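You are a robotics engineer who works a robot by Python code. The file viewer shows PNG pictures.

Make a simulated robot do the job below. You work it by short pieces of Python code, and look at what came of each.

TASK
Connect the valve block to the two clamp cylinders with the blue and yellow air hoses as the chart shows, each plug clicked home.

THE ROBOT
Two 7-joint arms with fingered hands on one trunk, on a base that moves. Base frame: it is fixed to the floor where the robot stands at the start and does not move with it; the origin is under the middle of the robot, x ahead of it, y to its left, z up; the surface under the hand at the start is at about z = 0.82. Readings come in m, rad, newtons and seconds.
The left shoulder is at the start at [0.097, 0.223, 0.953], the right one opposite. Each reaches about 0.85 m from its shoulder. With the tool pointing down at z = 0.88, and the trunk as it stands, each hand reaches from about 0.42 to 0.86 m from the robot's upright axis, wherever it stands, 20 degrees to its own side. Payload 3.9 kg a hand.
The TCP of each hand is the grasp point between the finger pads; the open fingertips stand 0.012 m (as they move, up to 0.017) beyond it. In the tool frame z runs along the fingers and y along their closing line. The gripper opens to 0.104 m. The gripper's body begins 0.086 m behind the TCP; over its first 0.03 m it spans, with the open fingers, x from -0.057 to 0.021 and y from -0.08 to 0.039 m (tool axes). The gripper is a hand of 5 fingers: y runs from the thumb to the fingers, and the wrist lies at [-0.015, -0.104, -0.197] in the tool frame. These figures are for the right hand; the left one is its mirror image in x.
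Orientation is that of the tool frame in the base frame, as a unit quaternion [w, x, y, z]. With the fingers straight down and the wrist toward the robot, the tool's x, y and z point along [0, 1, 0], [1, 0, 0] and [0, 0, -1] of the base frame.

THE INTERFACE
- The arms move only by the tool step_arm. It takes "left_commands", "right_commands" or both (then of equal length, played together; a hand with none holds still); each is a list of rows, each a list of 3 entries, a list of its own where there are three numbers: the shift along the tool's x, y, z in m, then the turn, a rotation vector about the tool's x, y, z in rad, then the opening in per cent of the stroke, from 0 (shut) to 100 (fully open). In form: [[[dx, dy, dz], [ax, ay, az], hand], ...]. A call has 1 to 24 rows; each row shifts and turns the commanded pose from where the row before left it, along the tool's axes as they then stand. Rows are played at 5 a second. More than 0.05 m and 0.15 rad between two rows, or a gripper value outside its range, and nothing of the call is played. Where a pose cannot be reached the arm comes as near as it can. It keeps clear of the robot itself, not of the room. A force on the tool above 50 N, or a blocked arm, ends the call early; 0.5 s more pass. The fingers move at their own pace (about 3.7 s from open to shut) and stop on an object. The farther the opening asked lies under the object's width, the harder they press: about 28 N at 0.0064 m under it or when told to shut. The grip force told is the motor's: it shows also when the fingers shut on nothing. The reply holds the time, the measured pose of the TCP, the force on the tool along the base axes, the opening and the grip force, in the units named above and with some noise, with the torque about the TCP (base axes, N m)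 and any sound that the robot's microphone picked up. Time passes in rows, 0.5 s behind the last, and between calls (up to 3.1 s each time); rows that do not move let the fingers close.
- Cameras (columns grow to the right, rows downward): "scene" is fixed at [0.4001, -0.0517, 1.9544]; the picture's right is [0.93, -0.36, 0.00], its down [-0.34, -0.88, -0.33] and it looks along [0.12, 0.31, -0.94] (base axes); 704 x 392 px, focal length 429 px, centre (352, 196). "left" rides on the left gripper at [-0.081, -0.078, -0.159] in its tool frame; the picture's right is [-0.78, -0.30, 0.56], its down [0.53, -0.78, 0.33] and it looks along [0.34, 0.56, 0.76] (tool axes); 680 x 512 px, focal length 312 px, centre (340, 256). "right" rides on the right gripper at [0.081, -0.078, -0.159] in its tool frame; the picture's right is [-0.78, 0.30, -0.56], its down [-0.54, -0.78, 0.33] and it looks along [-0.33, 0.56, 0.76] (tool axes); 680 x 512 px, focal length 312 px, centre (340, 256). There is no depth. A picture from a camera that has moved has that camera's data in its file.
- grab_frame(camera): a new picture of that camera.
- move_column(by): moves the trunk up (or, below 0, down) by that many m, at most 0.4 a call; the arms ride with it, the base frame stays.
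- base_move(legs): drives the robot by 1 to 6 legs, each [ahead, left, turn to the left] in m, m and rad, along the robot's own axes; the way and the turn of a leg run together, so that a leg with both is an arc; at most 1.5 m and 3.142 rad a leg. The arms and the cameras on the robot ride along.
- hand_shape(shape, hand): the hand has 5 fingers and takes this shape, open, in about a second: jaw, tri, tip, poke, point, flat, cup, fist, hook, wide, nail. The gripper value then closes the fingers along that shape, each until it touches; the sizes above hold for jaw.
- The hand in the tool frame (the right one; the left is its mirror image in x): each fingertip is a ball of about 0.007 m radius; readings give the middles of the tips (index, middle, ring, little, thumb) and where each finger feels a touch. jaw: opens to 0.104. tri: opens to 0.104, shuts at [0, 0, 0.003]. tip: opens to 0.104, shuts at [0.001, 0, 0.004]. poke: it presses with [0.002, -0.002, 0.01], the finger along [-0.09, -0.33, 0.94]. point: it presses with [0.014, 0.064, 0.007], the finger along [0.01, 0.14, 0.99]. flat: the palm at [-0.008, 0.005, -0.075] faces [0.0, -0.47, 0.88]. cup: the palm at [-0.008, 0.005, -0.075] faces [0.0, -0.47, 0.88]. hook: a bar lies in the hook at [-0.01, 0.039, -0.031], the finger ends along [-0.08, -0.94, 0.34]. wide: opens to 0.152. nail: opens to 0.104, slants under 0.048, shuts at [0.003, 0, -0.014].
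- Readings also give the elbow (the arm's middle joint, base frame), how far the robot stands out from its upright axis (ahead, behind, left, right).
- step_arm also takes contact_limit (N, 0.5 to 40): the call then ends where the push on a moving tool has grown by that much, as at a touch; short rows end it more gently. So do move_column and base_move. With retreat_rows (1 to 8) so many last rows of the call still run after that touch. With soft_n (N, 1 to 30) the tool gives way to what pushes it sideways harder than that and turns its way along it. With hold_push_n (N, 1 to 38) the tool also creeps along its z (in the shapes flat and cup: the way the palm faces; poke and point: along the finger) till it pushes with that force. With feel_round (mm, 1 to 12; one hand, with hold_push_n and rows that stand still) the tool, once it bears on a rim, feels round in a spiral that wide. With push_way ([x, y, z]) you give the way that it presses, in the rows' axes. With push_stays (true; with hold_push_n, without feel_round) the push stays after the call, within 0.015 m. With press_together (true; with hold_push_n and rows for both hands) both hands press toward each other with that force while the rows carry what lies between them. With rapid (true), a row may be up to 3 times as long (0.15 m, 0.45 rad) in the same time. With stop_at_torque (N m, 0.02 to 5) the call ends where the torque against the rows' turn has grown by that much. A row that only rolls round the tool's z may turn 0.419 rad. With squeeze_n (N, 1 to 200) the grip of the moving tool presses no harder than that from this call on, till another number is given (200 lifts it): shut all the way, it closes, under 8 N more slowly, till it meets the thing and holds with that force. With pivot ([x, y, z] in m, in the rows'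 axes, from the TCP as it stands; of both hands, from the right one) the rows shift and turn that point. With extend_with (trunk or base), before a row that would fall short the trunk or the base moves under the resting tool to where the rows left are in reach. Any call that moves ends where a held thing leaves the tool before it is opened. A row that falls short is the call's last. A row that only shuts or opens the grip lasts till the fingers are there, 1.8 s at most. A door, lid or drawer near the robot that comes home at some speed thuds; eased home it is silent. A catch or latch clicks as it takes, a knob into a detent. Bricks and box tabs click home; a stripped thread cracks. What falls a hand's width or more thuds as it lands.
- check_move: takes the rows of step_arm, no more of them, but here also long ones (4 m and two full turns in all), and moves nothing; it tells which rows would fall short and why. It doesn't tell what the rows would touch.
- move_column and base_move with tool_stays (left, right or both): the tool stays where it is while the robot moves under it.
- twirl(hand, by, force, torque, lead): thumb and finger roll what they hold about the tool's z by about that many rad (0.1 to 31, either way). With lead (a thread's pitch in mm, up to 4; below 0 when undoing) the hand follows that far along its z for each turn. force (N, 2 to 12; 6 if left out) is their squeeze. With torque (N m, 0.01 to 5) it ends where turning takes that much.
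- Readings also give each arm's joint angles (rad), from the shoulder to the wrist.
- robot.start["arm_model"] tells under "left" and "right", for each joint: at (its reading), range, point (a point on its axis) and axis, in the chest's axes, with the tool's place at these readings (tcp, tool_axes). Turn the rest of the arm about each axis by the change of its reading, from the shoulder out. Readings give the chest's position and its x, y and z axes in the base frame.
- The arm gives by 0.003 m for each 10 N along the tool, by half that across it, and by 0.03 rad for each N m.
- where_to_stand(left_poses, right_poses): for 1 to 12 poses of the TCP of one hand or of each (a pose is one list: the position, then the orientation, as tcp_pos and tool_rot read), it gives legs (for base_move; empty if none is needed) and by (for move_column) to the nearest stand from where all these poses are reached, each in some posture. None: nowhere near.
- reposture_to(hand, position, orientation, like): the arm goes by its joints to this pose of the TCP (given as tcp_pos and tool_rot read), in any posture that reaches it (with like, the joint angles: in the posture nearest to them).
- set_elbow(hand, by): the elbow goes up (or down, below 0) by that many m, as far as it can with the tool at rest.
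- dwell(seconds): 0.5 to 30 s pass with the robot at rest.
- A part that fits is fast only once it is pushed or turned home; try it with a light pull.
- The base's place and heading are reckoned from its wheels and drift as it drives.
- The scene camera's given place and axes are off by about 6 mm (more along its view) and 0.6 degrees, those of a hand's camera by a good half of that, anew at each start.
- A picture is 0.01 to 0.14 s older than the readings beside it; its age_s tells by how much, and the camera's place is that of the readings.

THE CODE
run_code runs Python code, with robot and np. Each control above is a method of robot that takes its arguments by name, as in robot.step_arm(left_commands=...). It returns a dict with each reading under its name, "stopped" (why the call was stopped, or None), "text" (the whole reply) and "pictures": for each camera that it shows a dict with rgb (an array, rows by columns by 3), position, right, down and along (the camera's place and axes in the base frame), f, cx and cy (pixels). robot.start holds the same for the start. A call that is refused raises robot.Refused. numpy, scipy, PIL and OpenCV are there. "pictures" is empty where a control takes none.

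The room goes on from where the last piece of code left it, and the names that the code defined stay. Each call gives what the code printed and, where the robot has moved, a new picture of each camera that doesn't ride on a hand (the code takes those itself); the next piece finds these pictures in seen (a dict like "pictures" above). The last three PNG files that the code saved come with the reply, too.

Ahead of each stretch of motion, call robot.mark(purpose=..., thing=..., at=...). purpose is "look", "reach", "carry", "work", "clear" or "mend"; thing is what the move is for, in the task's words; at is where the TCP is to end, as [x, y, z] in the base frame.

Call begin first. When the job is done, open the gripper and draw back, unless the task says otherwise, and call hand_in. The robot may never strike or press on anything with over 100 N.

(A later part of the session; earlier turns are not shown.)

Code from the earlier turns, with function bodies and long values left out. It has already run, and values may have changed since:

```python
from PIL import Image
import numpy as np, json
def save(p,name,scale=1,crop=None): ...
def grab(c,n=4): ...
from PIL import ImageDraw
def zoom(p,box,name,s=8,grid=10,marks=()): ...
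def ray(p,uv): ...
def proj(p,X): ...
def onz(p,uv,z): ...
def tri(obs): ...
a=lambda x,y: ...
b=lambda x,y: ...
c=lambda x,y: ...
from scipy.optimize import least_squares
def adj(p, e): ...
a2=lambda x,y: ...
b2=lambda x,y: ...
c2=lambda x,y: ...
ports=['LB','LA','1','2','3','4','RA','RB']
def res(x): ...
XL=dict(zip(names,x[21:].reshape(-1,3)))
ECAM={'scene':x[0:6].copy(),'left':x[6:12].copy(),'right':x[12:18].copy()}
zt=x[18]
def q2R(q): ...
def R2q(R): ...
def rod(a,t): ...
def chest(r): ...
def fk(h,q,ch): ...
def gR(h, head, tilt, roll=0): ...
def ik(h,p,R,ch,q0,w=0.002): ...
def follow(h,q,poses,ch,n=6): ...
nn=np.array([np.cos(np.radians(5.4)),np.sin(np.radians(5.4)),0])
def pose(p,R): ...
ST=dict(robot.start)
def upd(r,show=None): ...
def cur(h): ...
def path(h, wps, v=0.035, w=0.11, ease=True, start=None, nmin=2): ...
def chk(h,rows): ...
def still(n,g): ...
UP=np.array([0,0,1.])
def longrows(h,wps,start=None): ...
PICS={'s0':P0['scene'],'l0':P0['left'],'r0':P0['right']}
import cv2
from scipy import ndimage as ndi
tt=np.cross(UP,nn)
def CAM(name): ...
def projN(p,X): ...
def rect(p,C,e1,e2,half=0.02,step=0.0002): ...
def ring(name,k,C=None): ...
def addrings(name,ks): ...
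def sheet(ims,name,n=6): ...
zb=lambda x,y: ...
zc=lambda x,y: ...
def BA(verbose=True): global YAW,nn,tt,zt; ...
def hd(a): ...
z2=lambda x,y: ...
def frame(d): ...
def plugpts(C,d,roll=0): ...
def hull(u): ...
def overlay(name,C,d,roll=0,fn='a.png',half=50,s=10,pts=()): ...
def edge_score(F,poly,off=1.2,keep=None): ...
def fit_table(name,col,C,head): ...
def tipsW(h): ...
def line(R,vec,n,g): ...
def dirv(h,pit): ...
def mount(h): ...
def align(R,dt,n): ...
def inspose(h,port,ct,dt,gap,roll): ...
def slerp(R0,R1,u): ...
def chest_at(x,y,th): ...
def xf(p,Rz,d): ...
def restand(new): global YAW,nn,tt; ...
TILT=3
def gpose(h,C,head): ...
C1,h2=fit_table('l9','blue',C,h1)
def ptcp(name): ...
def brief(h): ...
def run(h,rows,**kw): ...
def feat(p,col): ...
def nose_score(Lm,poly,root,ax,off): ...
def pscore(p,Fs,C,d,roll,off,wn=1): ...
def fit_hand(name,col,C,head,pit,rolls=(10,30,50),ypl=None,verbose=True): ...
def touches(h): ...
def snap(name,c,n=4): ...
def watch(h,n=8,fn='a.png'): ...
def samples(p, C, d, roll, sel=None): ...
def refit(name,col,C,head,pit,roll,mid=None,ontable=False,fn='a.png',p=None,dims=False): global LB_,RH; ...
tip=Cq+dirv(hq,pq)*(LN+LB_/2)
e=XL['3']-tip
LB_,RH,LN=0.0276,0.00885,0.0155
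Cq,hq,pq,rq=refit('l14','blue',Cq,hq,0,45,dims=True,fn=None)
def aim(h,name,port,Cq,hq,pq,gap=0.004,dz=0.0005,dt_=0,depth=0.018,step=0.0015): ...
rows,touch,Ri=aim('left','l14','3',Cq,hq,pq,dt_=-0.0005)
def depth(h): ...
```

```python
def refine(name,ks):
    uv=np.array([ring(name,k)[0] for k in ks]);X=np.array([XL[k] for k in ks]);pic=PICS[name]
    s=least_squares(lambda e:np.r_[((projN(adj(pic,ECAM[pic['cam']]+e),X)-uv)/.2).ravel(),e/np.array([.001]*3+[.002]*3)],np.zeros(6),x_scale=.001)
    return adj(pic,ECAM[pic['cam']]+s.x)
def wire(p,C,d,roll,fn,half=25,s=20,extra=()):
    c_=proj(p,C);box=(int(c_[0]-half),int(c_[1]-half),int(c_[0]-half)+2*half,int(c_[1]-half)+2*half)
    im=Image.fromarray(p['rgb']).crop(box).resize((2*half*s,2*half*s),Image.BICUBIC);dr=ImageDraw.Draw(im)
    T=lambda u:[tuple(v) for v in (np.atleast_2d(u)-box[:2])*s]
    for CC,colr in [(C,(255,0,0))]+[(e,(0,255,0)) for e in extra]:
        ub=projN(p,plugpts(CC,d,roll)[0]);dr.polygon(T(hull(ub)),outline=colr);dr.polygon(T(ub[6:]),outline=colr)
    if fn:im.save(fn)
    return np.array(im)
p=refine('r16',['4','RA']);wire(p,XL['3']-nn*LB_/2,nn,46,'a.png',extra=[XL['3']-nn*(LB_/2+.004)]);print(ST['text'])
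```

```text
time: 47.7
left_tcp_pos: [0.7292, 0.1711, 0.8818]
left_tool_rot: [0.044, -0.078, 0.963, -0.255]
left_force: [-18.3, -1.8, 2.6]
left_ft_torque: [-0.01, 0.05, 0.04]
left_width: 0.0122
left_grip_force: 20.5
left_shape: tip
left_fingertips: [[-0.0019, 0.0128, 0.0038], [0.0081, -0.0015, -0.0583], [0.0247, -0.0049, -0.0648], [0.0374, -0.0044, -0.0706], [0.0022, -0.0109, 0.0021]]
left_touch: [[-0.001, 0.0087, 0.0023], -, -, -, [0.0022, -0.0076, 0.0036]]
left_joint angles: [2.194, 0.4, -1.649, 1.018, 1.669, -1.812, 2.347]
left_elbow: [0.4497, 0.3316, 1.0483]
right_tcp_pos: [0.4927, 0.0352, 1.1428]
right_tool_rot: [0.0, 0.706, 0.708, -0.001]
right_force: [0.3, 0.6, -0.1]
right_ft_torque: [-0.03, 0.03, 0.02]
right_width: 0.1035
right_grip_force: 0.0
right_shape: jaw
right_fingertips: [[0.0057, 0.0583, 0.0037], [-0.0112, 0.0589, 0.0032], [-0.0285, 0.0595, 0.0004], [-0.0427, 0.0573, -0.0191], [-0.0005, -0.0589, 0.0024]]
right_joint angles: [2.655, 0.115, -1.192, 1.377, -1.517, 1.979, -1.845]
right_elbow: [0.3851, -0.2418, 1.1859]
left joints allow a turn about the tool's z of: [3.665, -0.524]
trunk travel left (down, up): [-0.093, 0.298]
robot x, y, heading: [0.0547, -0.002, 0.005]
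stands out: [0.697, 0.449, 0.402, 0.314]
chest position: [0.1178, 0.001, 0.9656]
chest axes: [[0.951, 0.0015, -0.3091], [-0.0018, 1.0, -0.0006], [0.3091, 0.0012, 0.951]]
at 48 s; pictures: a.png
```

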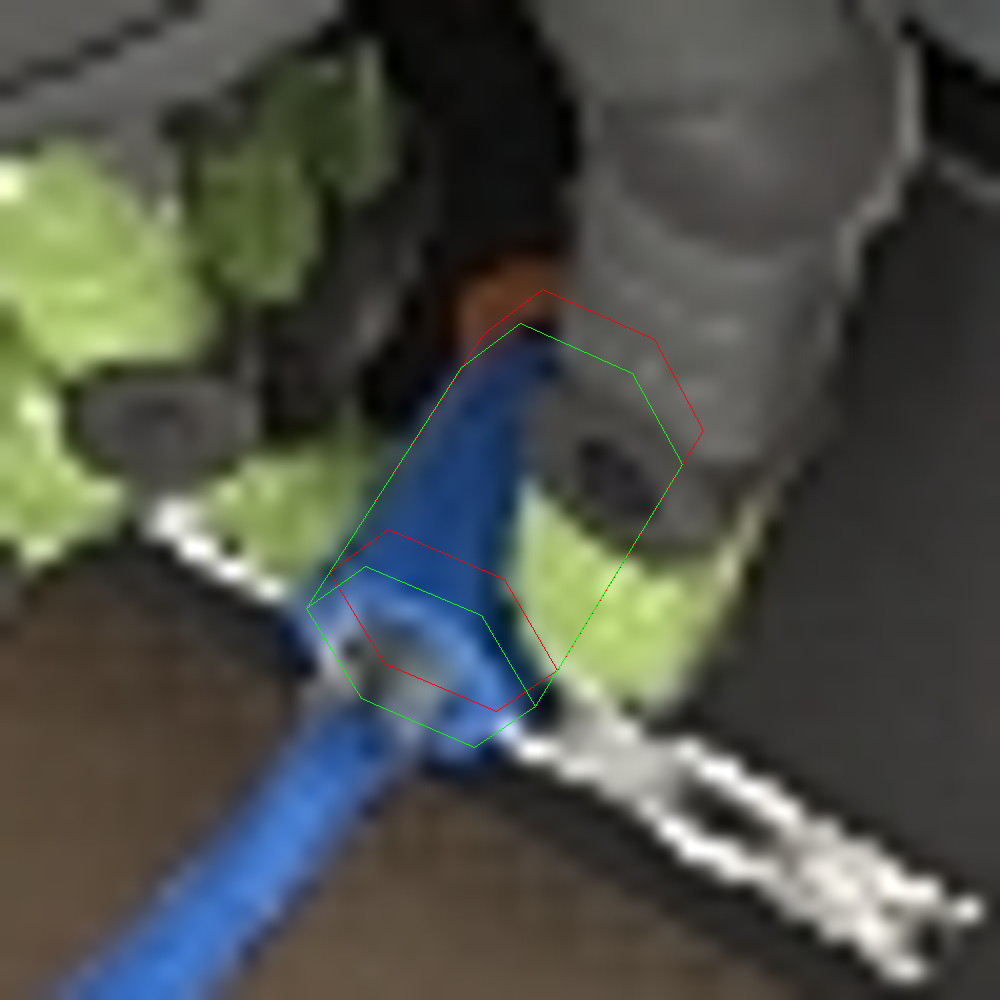

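```python
r=run('left',line(Ri,0.008*nn,7,0),contact_limit=14,squeeze_n=28)
depth('left')
snap('l17','left',1);snap('r17','right',1);zoom(PICS['l17'],(250,180,440,370),'b.png',5)
p=refine('r17',['4','RA']);wire(p,XL['3']-nn*LB_/2,nn,46,'a.png',extra=[XL['3']-nn*(LB_/2+.004)]);
```

```text
t 49.4 tcp_pos=[0.7356, 0.1723, 0.8834] force=[-18.5, -0.8, 1.7] width=0.0108 grip_force=28.5 joint angles=[2.19, 0.374, -1.649, 0.96, 1.662, -1.813, 2.32]
  tips [[-0.0011, 0.0126, 0.0039], [0.0081, -0.0015, -0.0583], [0.0053, -0.011, 0.0011]] ['left_touch: [[0.0001, 0.0088, 0.003], -, -, -, [0.0053, -0.0058, 0.0017]]', 'heard: snap']
depth 0.0210 side -0.0006 up 0.0014 | F n -18.5 t 0.9 z 1.7 [-0.03, 0.15, 0.13]
at 49 s; pictures: scene, b.png, a.png
```

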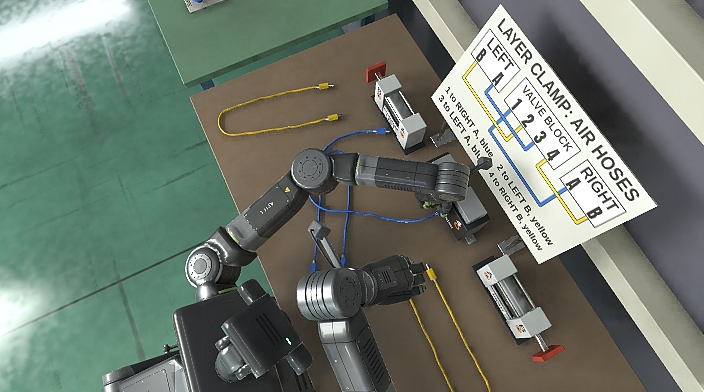

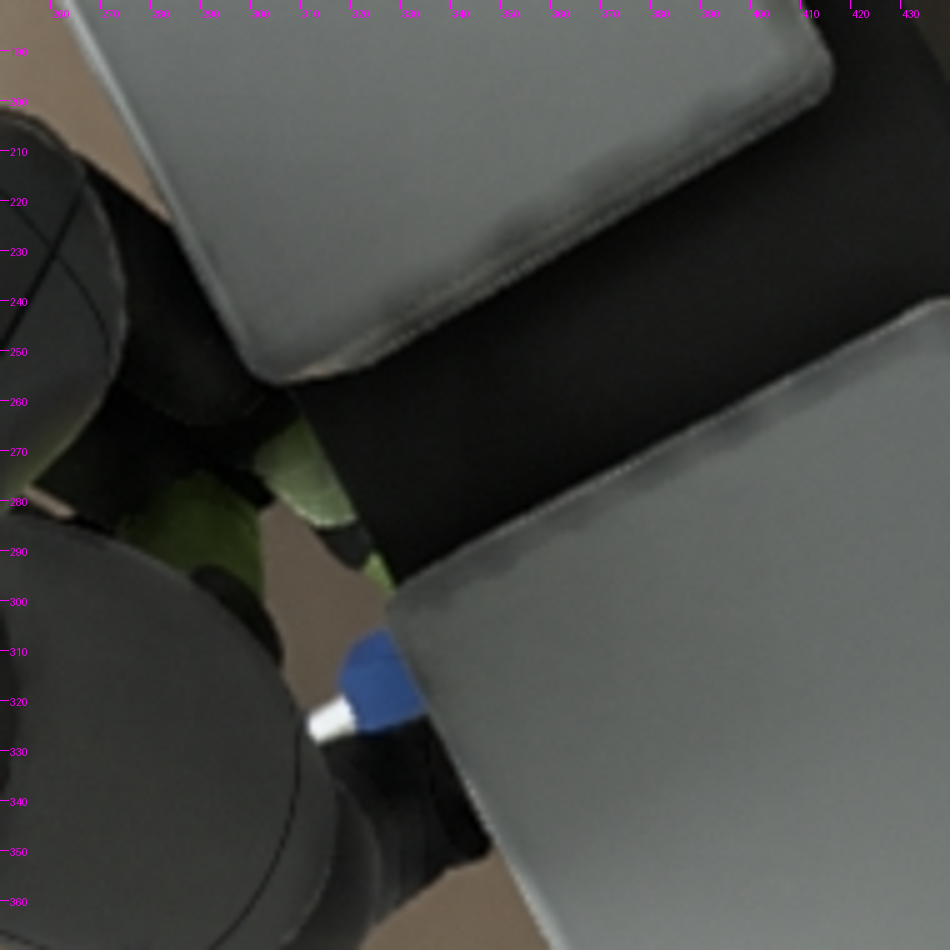

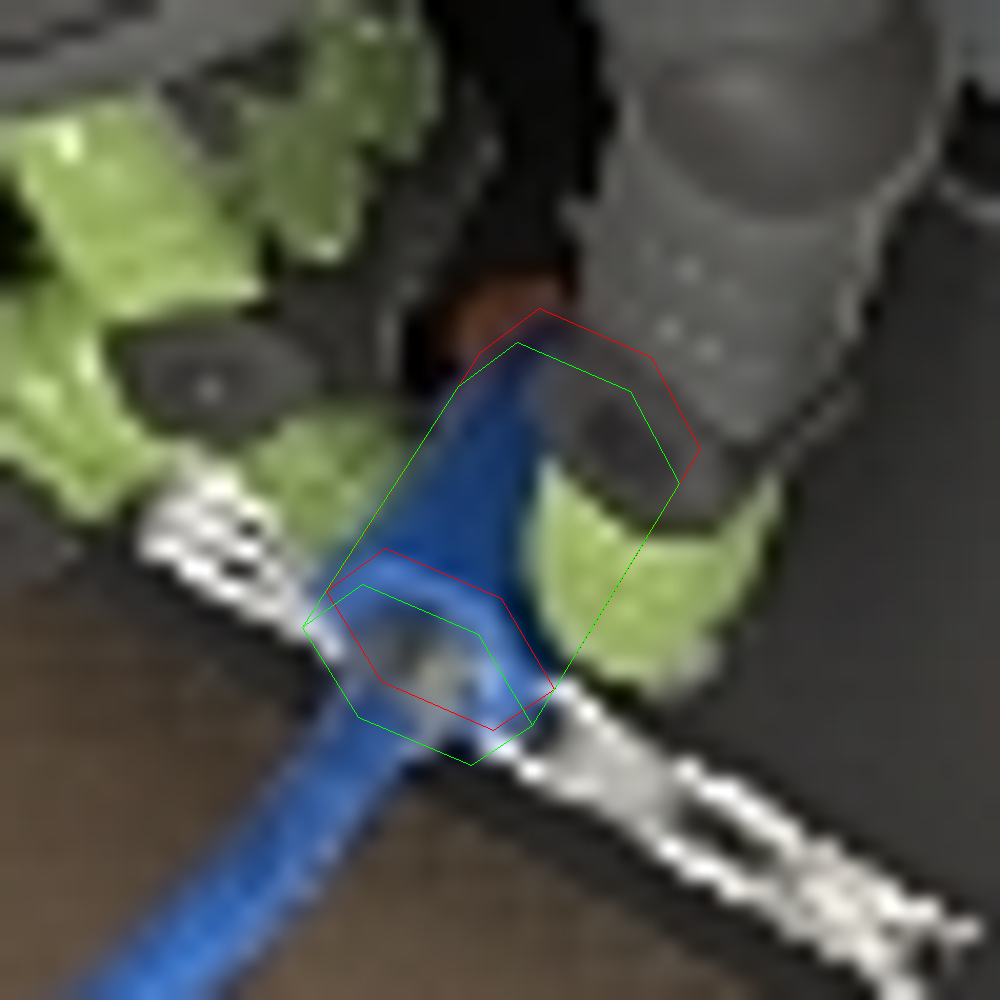

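```python
r=run('left',line(Ri,-0.0095*nn,4,0)+still(2,0),squeeze_n=18)
depth('left')
snap('r18','right',1);p=refine('r18',['4','RA']);wire(p,XL['3']-nn*LB_/2,nn,46,'a.png',extra=[XL['3']-nn*(LB_/2+.004)]);
snap('s18','scene',2)
def scene_plug(name,col,rear,tip,fn='b.png'):
    p=CAM(name);A,B=onz(p,rear,zt+.008),onz(p,tip,zt+.008);d=(B-A)/np.linalg.norm(B-A)
    C,h=fit_table(name,col,(A+B)/2-0.0035*d,np.degrees(np.arctan2(d[1],d[0])));print('plug',C,h,'by hand',(A+B)/2-0.0035*d,np.degrees(np.arctan2(d[1],d[0])),'to face',(XL['1']-C)@nn)
    overlay(name,C,hd(h),fn=fn,half=35,s=12);return C,h
C,h1=scene_plug('s18','blue',(373,131),(391,131))
```

```text
t 50.6 tcp_pos=[0.7331, 0.1717, 0.8827] force=[-0.1, -1.6, 2.5] width=0.0109 grip_force=18.8 joint angles=[2.194, 0.405, -1.641, 1.025, 1.66, -1.806, 2.354]
  tips [[-0.0006, 0.0121, 0.0041], [0.0081, -0.0015, -0.0583], [0.0033, -0.0116, 0.0022]] ['left_mean force: [-1.04, -0.97, 2.71]', 'left_touch: [[-0.0016, 0.0086, 0.0027], -, -, -, [0.0029, -0.0073, 0.0032]]']
depth 0.0184 side -0.0010 up 0.0007 | F n -0.3 t -1.6 z 2.5 [-0.02, 0.02, 0.02]
plug [0.6883 0.4714 0.8285] -25.58462132753709 by hand [0.6868 0.4711 0.8285] -21.190801083916362 to face 0.03150100002381662
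at 51 s; pictures: scene, a.png, b.png
```

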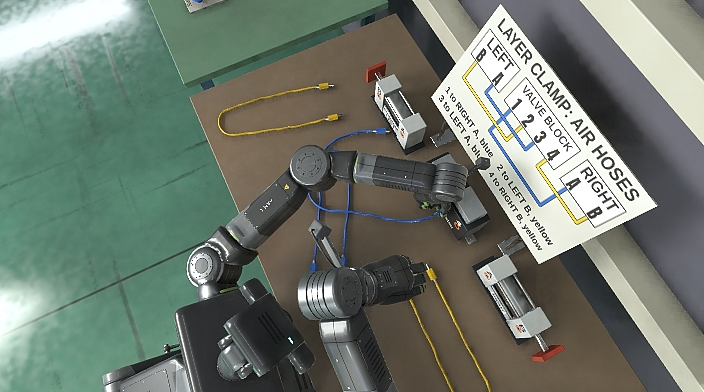

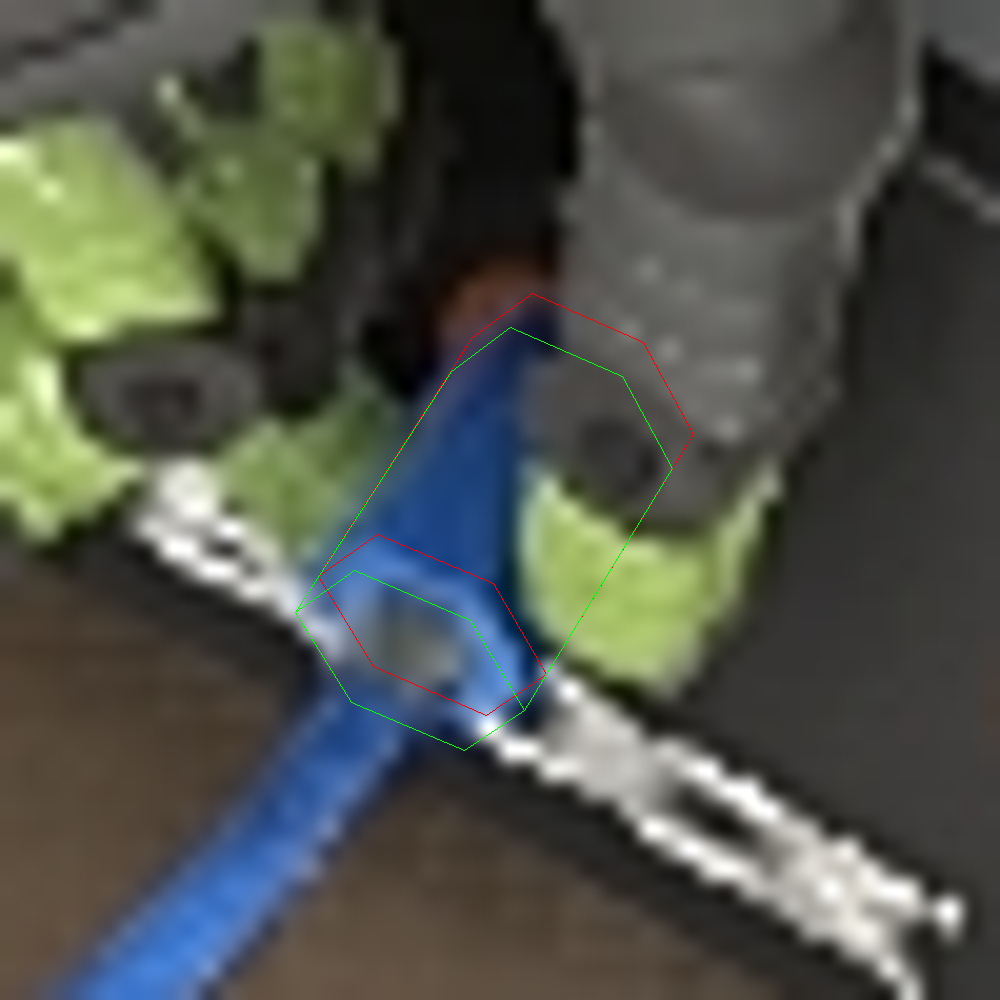

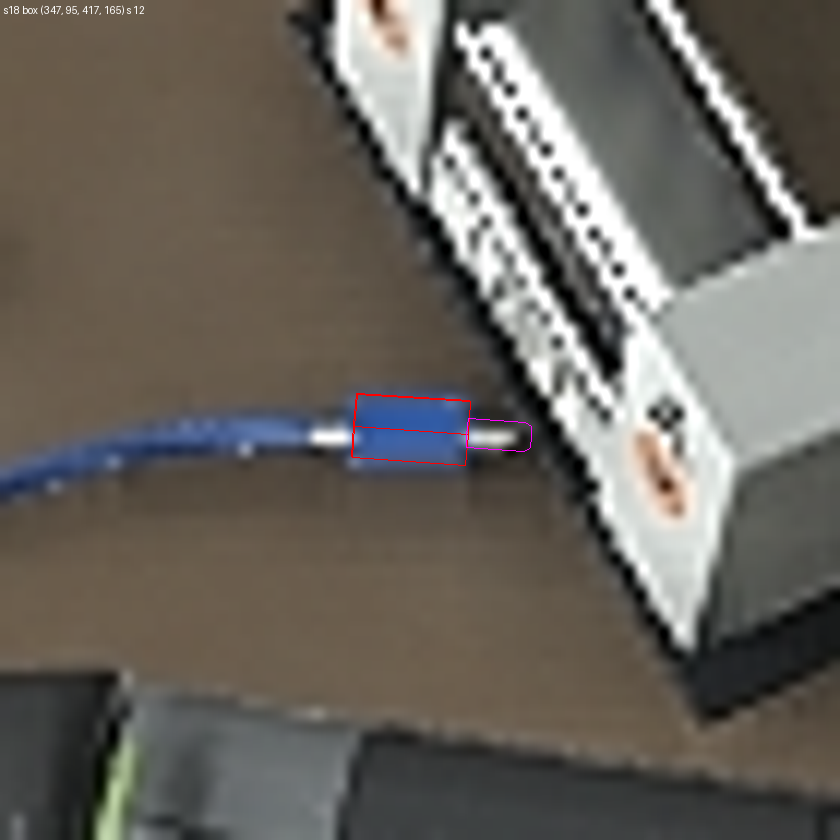

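```python
r=run('left',line(Ri,-0.0035*nn,2,0)+still(2,0));depth('left')
Fm=np.array(ST['left_mean force'])@nn
if Fm>3.5:
    C=np.array([0.6875,0.4713,zt+.008]);h1=-21.5
    tg,Rg=gpose('left',C,-17)
    p0,R0=cur('left');back=p0-0.025*nn-0.035*R0[:,2]
    robot.mark(purpose='clear',thing='blue air hose plug in valve block port 3',at=back.tolist())
    run('left',still(1,28))
    robot.mark(purpose='reach',thing='second plug of the blue air hose',at=tg.tolist())
    pre=tg+0.022*UP-0.004*nn
    rows=path('left',[(back,R0,34),(0.3*back+0.7*pre-0.02*nn+0.035*UP,slerp(R0,Rg,0.8),34),(pre,Rg,34)],v=0.025,w=0.09);print(len(rows),chk('left',rows)[:200])
    run('left',rows)
    snap('l19','left',2);snap('r19','right',2);C1,h2=fit_table('l19','blue',C,h1);C1,h2,_,_=refit('l19','blue',C1,h2,0,0,ontable=1);save(PICS['l19'],'l.png',2)
    p=refine('r19',['2','4','RA']);wire(p,XL['3']-nn*LB_/2,nn,46,'b.png');
```

```text
t 51.7 tcp_pos=[0.7333, 0.1737, 0.8819] force=[5.5, 0.3, 2.0] width=0.0114 grip_force=17.4 joint angles=[2.196, 0.415, -1.639, 1.045, 1.658, -1.805, 2.368]
  tips [[-0.0006, 0.0121, 0.0041], [0.0081, -0.0015, -0.0583], [0.0033, -0.0131, 0.0019]] ['left_mean force: [6.34, 0.0, 2.34]', 'left_touch: [[-0.0005, 0.0077, 0.003], -, -, -, [0.0023, -0.0079, 0.0029]]']
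depth 0.0188 side 0.0010 up -0.0001 | F n 5.5 t -0.2 z 2.0 [-0.03, -0.02, -0.01]
t 54.2 tcp_pos=[0.7334, 0.1746, 0.8821] force=[0.7, 0.2, -0.2] width=0.0299 grip_force=0.0 joint angles=[2.194, 0.412, -1.639, 1.033, 1.658, -1.805, 2.361]
  tips [[0.0007, 0.0207, 0.0037], [0.0089, -0.0044, -0.0479], [0.0007, -0.0222, 0.003]] ['left_mean force: [0.76, 0.0, 0.38]']
17 every row is in reach
left fingertips at the last pose, as now bent (base frame): [[0.683, 0.493, 0.852], [0.665, 0.473, 0.903], [0.648, 0.475, 0.911], [0.636, 0.478, 0.917], [0.67, 0.451, 0.852]]
t 58.1 tcp_pos=[0.6753, 0.4733, 0.8559] force=[-0.3, 0.3, -1.0] width=0.0358 grip_force=0.1 joint angles=[2.379, 0.963, -1.998, 1.44, 1.192, -1.628, 1.677]
  tips [[-0.0004, 0.0253, 0.0042], [0.0099, -0.0038, -0.0473], [0.0, -0.026, 0.0027]] []
l19 C [0.6882 0.4749 0.8285] head,pit,roll [-20.6  -0.    0.8] sd [0.3 0.3] n 88 cost 14.0 tool [-0.0098  0.0048  0.028 ] [-0.9974 -0.0592  0.0423]
at 58 s; pictures: scene, a.png, l.png, b.png
```

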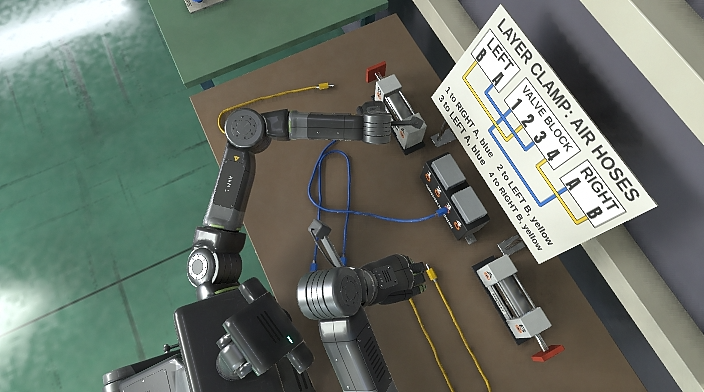

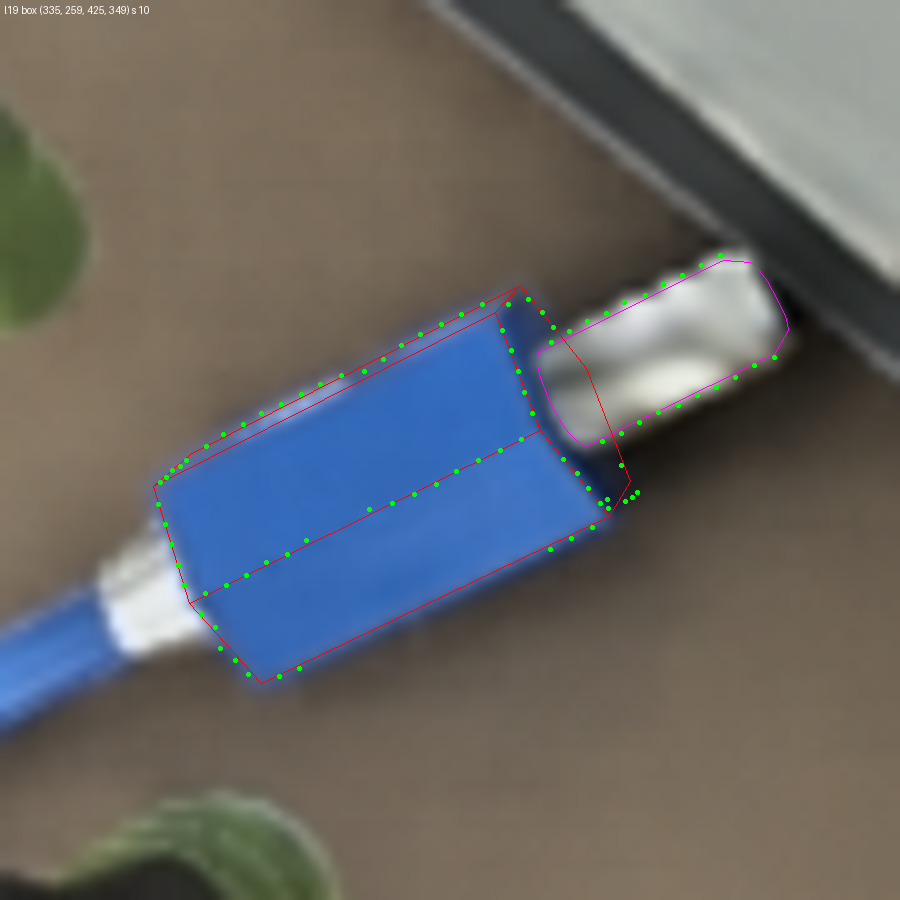

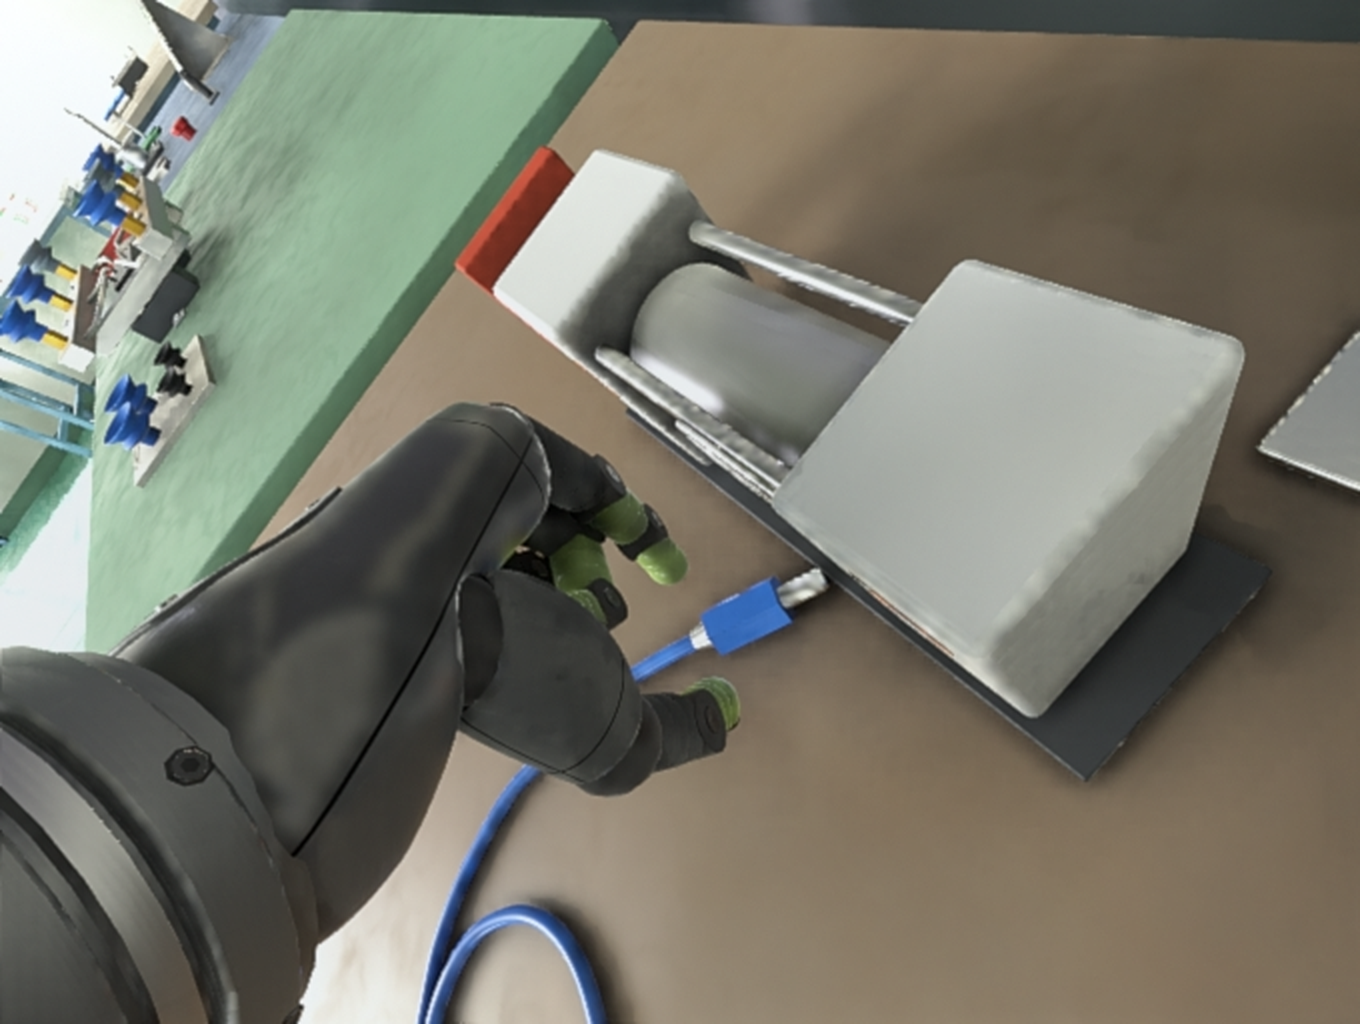

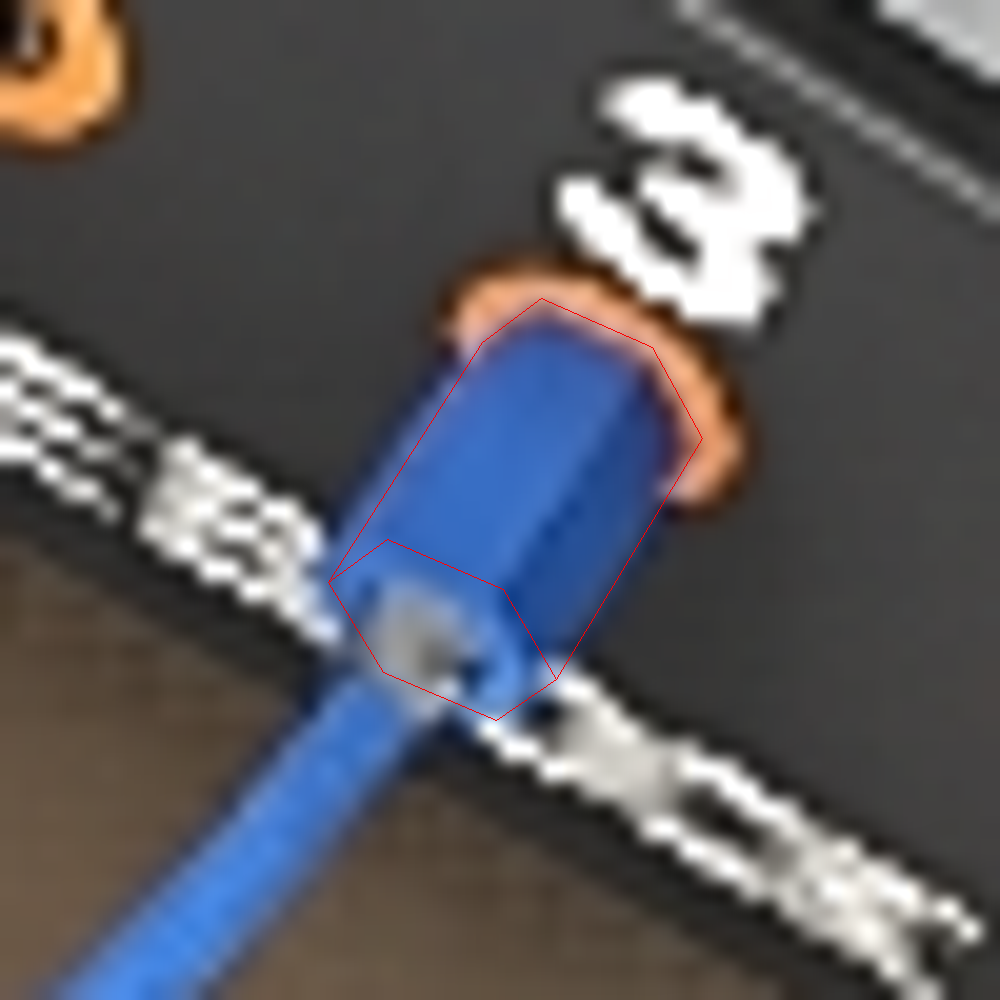

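```python
p=CAM('l19');print(proj(p,XL['lc_base'])*2,proj(p,XL['LA'])*2)
BACK=0.005;SQ=16
def grasp(h,name,C,head,sq=SQ):
    global tg,Rg
    tg,Rg=gpose(h,C,head);t,R=ptcp(name)
    run(h,path(h,[(tg+0.016*UP,Rg,34),(tg+0.005*UP,Rg,34)],v=0.006,w=0.05,ease=False,start=(t,R))+line(Rg,-0.010*UP,10,34),contact_limit=6)
    if cur(h)[0][2]>tg[2]+0.004: print('stopped high');return False
    run(h,still(2,0),squeeze_n=sq);return True
def inhand(h,name,col,ct=None,dt=None,fn='a.png',n=1):
    snap(name,h,n);t,R=ptcp(name);sg=-1 if h=='left' else 1
    ct=np.array([sg*0.005,-0.001,0.003]) if ct is None else ct;dt=np.array([sg*.9986,0,.052]) if dt is None else dt
    d=R@dt;c_,h_,p_,r_=fit_hand(name,col,t+R@ct,np.degrees(np.arctan2(d[1],d[0])),np.degrees(np.arcsin(d[2])),verbose=False)
    c_,h_,p_,r_=refit(name,col,c_,h_,np.degrees(np.arcsin(d[2])),r_,dims=True,fn=None)
    c_,h_,p_,r_=refit(name,col,c_,h_,p_,r_,dims=True,fn=fn)
    return c_,h_,p_,R.T@(c_-t),R.T@dirv(h_,p_)
if grasp('left','l19',C1,-19):
    Cq,hq,pq,ct,dt=inhand('left','l20','blue')
```

```text
[1098.9177  787.3512] [920.2259 627.0537]
t 61.3 tcp_pos=[0.685, 0.4788, 0.8326] force=[0.6, -0.4, 2.1] width=0.036 grip_force=0.1 joint angles=[2.323, 0.983, -1.991, 1.436, 1.159, -1.552, 1.67]
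  tips [[0.0004, 0.0241, 0.0045], [0.0099, -0.0038, -0.0473], [0.0, -0.026, 0.0027]] ['left_touch: [[-0.0035, 0.0256, 0.0124], -, -, -, -]', "stopped in row 13 (left hand): the force on the tool changed by as much as was asked; the commanded pose now lies on the row's line, as far along as the tool got"]
t 63.4 tcp_pos=[0.683, 0.479, 0.8314] force=[-0.9, -0.5, 2.0] width=0.0104 grip_force=16.4 joint angles=[2.323, 0.983, -1.991, 1.438, 1.161, -1.555, 1.67]
  tips [[-0.0057, 0.0111, 0.0039], [0.0087, -0.0036, -0.0545], [0.0011, -0.0141, 0.0034]] ['left_mean force: [0.33, 0.15, 2.9]', 'left_touch: [[-0.0043, 0.0062, 0.0027], -, -, -, [-0.0002, -0.01, 0.0046]]']
l20 C [0.6893 0.4749 0.8283] head,pit,roll [-32.3  -0.8  71.2] sd [0.5 1. ] n 84 cost 8.5 tool [-0.0055 -0.0024  0.0038] [-0.9703 -0.2315  0.0697] [27.5103  9.0604]
l20 C [0.6893 0.4749 0.8283] head,pit,roll [-32.3  -0.9  71.1] sd [0.5 1. ] n 84 cost 7.8 tool [-0.0055 -0.0024  0.0038] [-0.9704 -0.2309  0.0714] [27.4833  9.0666]
at 63 s; pictures: scene, a.png
```

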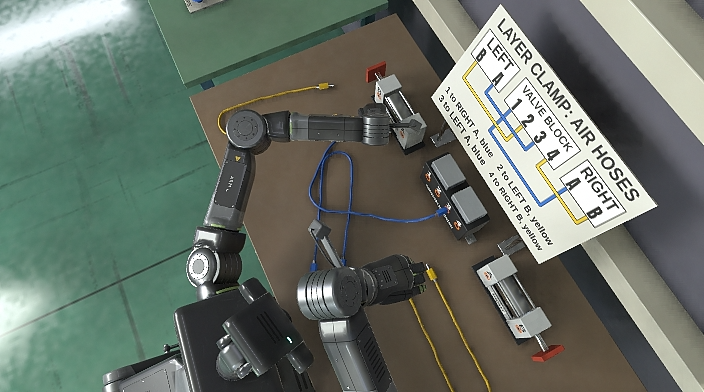

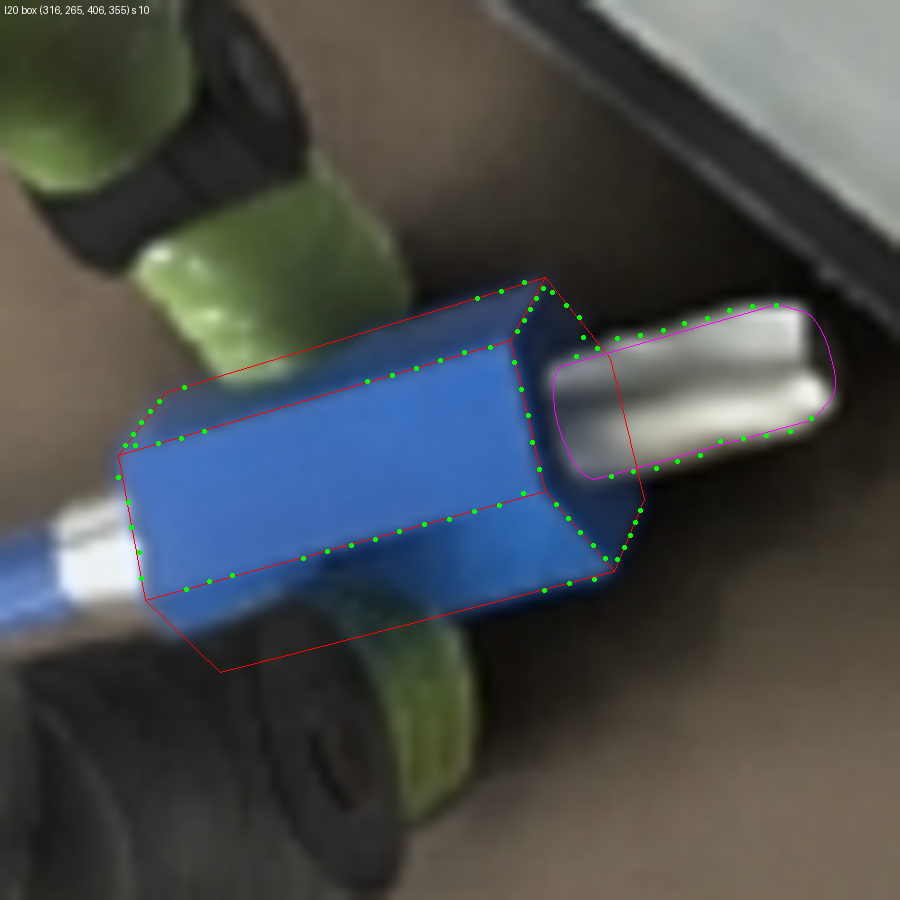

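```python
OFF={k:np.zeros(3) for k in ports};OFF['LA']=0.003*tt
def inspose(h,port,ct,dt,gap,roll):
    R=align(gR(h,YAW,TILT,roll),dt,nn);return XL[port]+OFF[port]-nn*(gap+LN+LB_/2)-R@ct,R
def topview(name,port,ztop,fn='b.png',half=0.05,tip=None):
    p=CAM(name);c_=XL[port].copy();c_[2]=ztop;st=half/450
    im,U,V=rect(p,c_+0.02*nn,-tt,-nn,half,st);im=Image.fromarray(im);d=ImageDraw.Draw(im)
    for k in range(-int(half*1e3)//5*5,int(half*1e3)+1,5):
        u=450-k*1e-3/st;d.line([(u,0),(u,12 if k else 900)],fill=(255,0,255));d.text((u+2,12),str(k),fill=(255,0,255))
    d.line([(0,450+0.02/st),(900,450+0.02/st)],fill=(255,0,255))
    if tip is not None:
        u=450-(tip-c_)@tt/st;d.line([(u,600),(u,900)],fill=(0,255,0))
    im.save(fn)
topview('l19','LA',zt+.098,'c.png')
dtm=dt+np.array([-1,0,.05]);dtm/=np.linalg.norm(dtm)
pi,Ri=inspose('left','LA',ct,dtm,0.016,-15)
robot.mark(purpose='carry',thing='blue air hose plug to LEFT A',at=pi.tolist())
p0,R0=ptcp('l20')
rows=path('left',[(p0+0.015*UP-0.006*nn,R0,0),(0.5*p0+0.5*pi-0.012*nn+0.016*UP,slerp(R0,Ri,0.55),0),(pi,Ri,0)],v=0.012,w=0.07);print(len(rows),chk('left',rows)[:200])
run('left',rows+still(1,0))
Cq,hq,pq,ct,dt=inhand('left','l21','blue',ct,dtm);tip=Cq+dirv(hq,pq)*(LN+LB_/2);e=tip-XL['LA'];print('tip-port',e@nn,e@tt,e[2])
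topview('l21','LA',zt+.098,tip=tip)
```

```text
12 every row is in reach
left fingertips at the last pose, as now bent (base frame): [[0.679, 0.426, 0.876], [0.662, 0.423, 0.936], [0.647, 0.419, 0.945], [0.636, 0.418, 0.949], [0.677, 0.402, 0.883]]
t 66.2 tcp_pos=[0.6749, 0.415, 0.8823] force=[0.1, -0.6, -0.8] width=0.0107 grip_force=15.9 joint angles=[2.323, 0.794, -1.868, 1.173, 1.485, -1.89, 2.066]
  tips [[-0.0051, 0.0107, 0.0036], [0.0088, -0.003, -0.0587], [-0.0067, -0.0154, 0.0033]] ['left_touch: [[-0.0057, 0.0074, 0.0032], -, -, -, [-0.0049, -0.0105, 0.0052]]']
l21 C [0.683  0.4152 0.8798] head,pit,roll [17.5  1.5 -2. ] sd [0.5 0.9] n 67 cost 8.1 tool [-0.0089 -0.0011  0.004 ] [-0.9963  0.0818 -0.025 ] [27.6349  8.7424]
l21 C [0.683  0.4152 0.8798] head,pit,roll [17.6  1.5 -2. ] sd [0.5 1. ] n 67 cost 8.1 tool [-0.0089 -0.0011  0.004 ] [-0.9963  0.0821 -0.0249] [27.6546  8.7415]
tip-port -0.013604683186182687 0.009099775171679491 0.001491396348363927
at 67 s; pictures: scene, c.png, a.png, b.png
```

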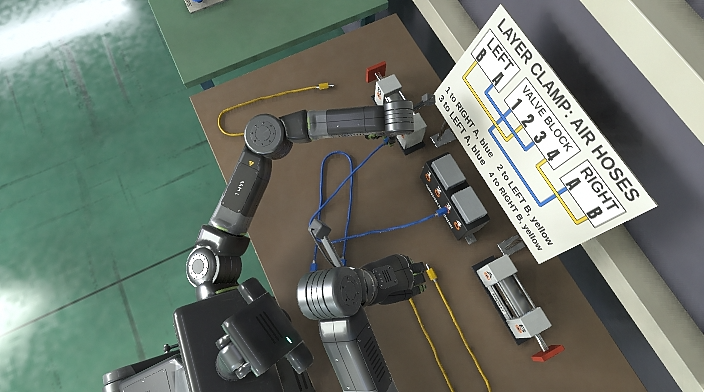

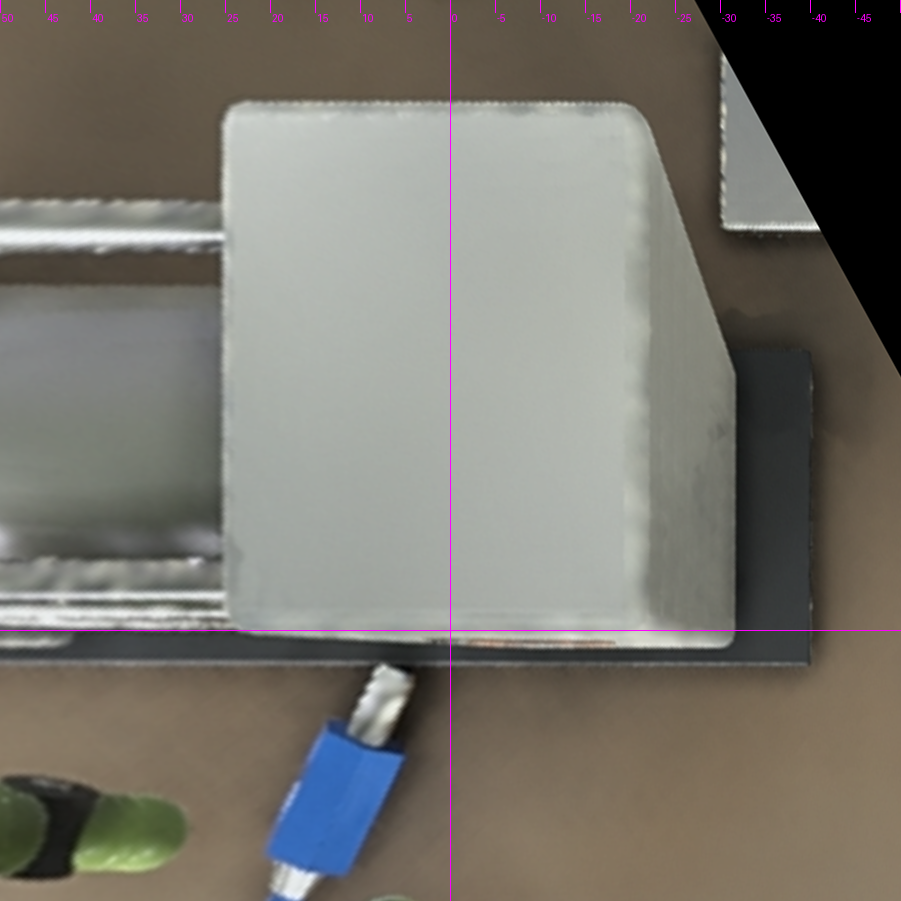

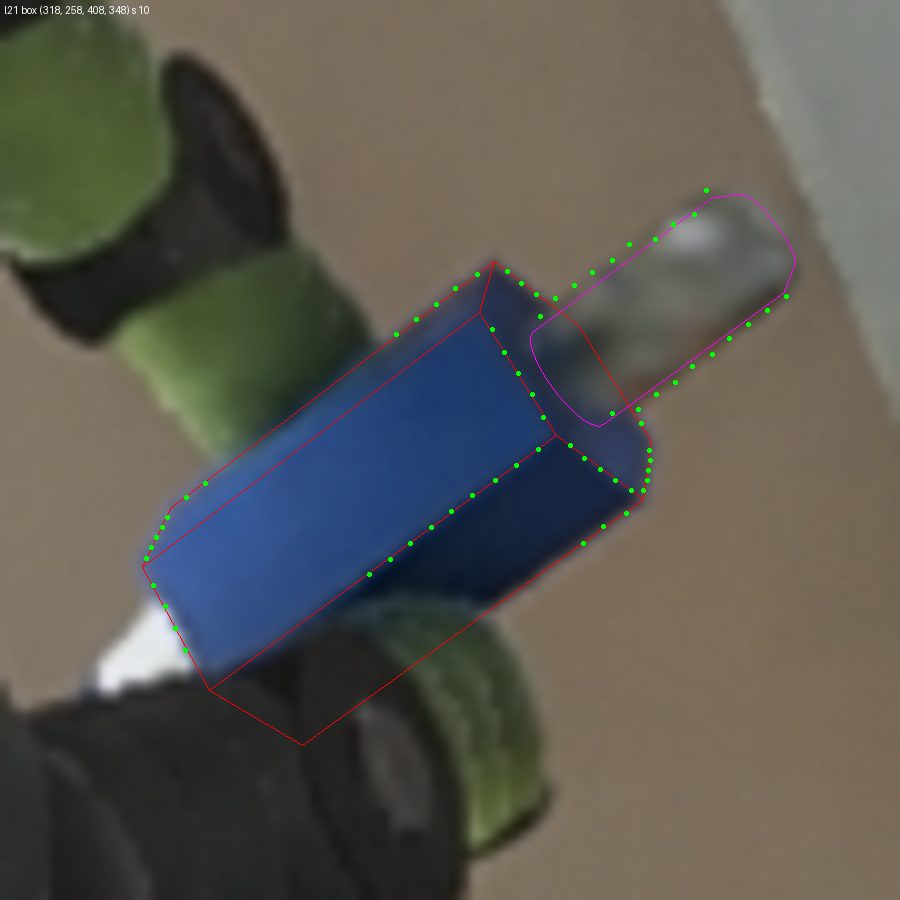

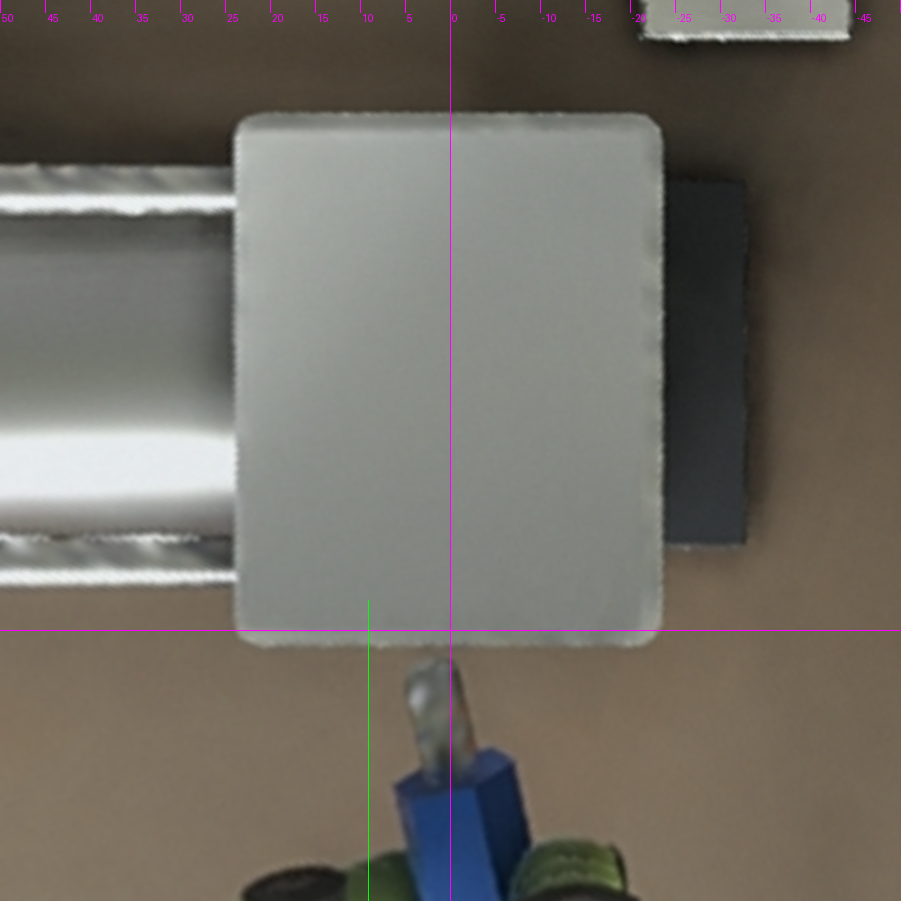

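```python
RN=0.0038;OFF['LA']=0.0003*tt-0.0015*nn+0.0007*UP
def aim(h,name,port,Cq,hq,pq,gap=0.004,depth=0.009,step=0.0015):
    global touch,Ri
    t,R=ptcp(name);d=dirv(hq,pq);ct=R.T@(Cq-t);dt=R.T@d;Ri=align(R,dt,nn)
    e=XL[port]+OFF[port]-(Cq+d*(LN+LB_/2));print('port - tip: n %.4f t %.4f z %.4f'%(e@nn,e@tt,e[2]))
    touch=XL[port]+OFF[port]-nn*(LN+LB_/2)-Ri@ct
    rows=path(h,[(touch-gap*nn,Ri,0)],v=0.004,w=0.05,ease=False,start=(t,R),nmin=2)
    if depth is not None: rows+=line(Ri,(gap+depth)*nn,int(np.ceil((gap+depth)/step)),0)
    return rows
run('left',aim('left','l21','LA',Cq,hq,pq,gap=0.008,depth=None))
Cq,hq,pq,ct,dt=inhand('left','l22','blue',ct,dt);tip=Cq+dirv(hq,pq)*(LN+LB_/2);e=tip-XL['LA'];print('tip-port',e@nn,e@tt,e[2])
topview('l22','LA',zt+.098,tip=tip)
```

```text
port - tip: n 0.0121 t -0.0088 z -0.0008
t 68.4 tcp_pos=[0.6797, 0.4154, 0.8837] force=[-1.0, 1.1, -0.6] width=0.0104 grip_force=16.1 joint angles=[2.321, 0.801, -1.855, 1.171, 1.456, -1.847, 1.847]
  tips [[-0.0051, 0.0107, 0.0036], [0.0088, -0.003, -0.0587], [-0.0067, -0.0154, 0.0033]] ['left_touch: [[-0.0056, 0.0067, 0.0034], -, -, -, [-0.0055, -0.01, 0.0048]]']
l22 C [0.6874 0.4139 0.8805] head,pit,roll [ 4.6 -0.2 58.7] sd [0.5 1. ] n 63 cost 2.4 tool [-0.0086 -0.0013  0.004 ] [-0.9978  0.0644 -0.0162] [27.6313  8.7537]
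l22 C [0.6874 0.4138 0.8805] head,pit,roll [ 4.6 -0.4 58.6] sd [0.4 1. ] n 63 cost 1.4 tool [-0.0086 -0.0013  0.004 ] [-0.9977  0.066  -0.0128] [27.6078  8.7719]
tip-port -0.008673405610711614 0.0007971525277910394 0.0012215143244820315
at 69 s; pictures: scene, a.png, b.png
```

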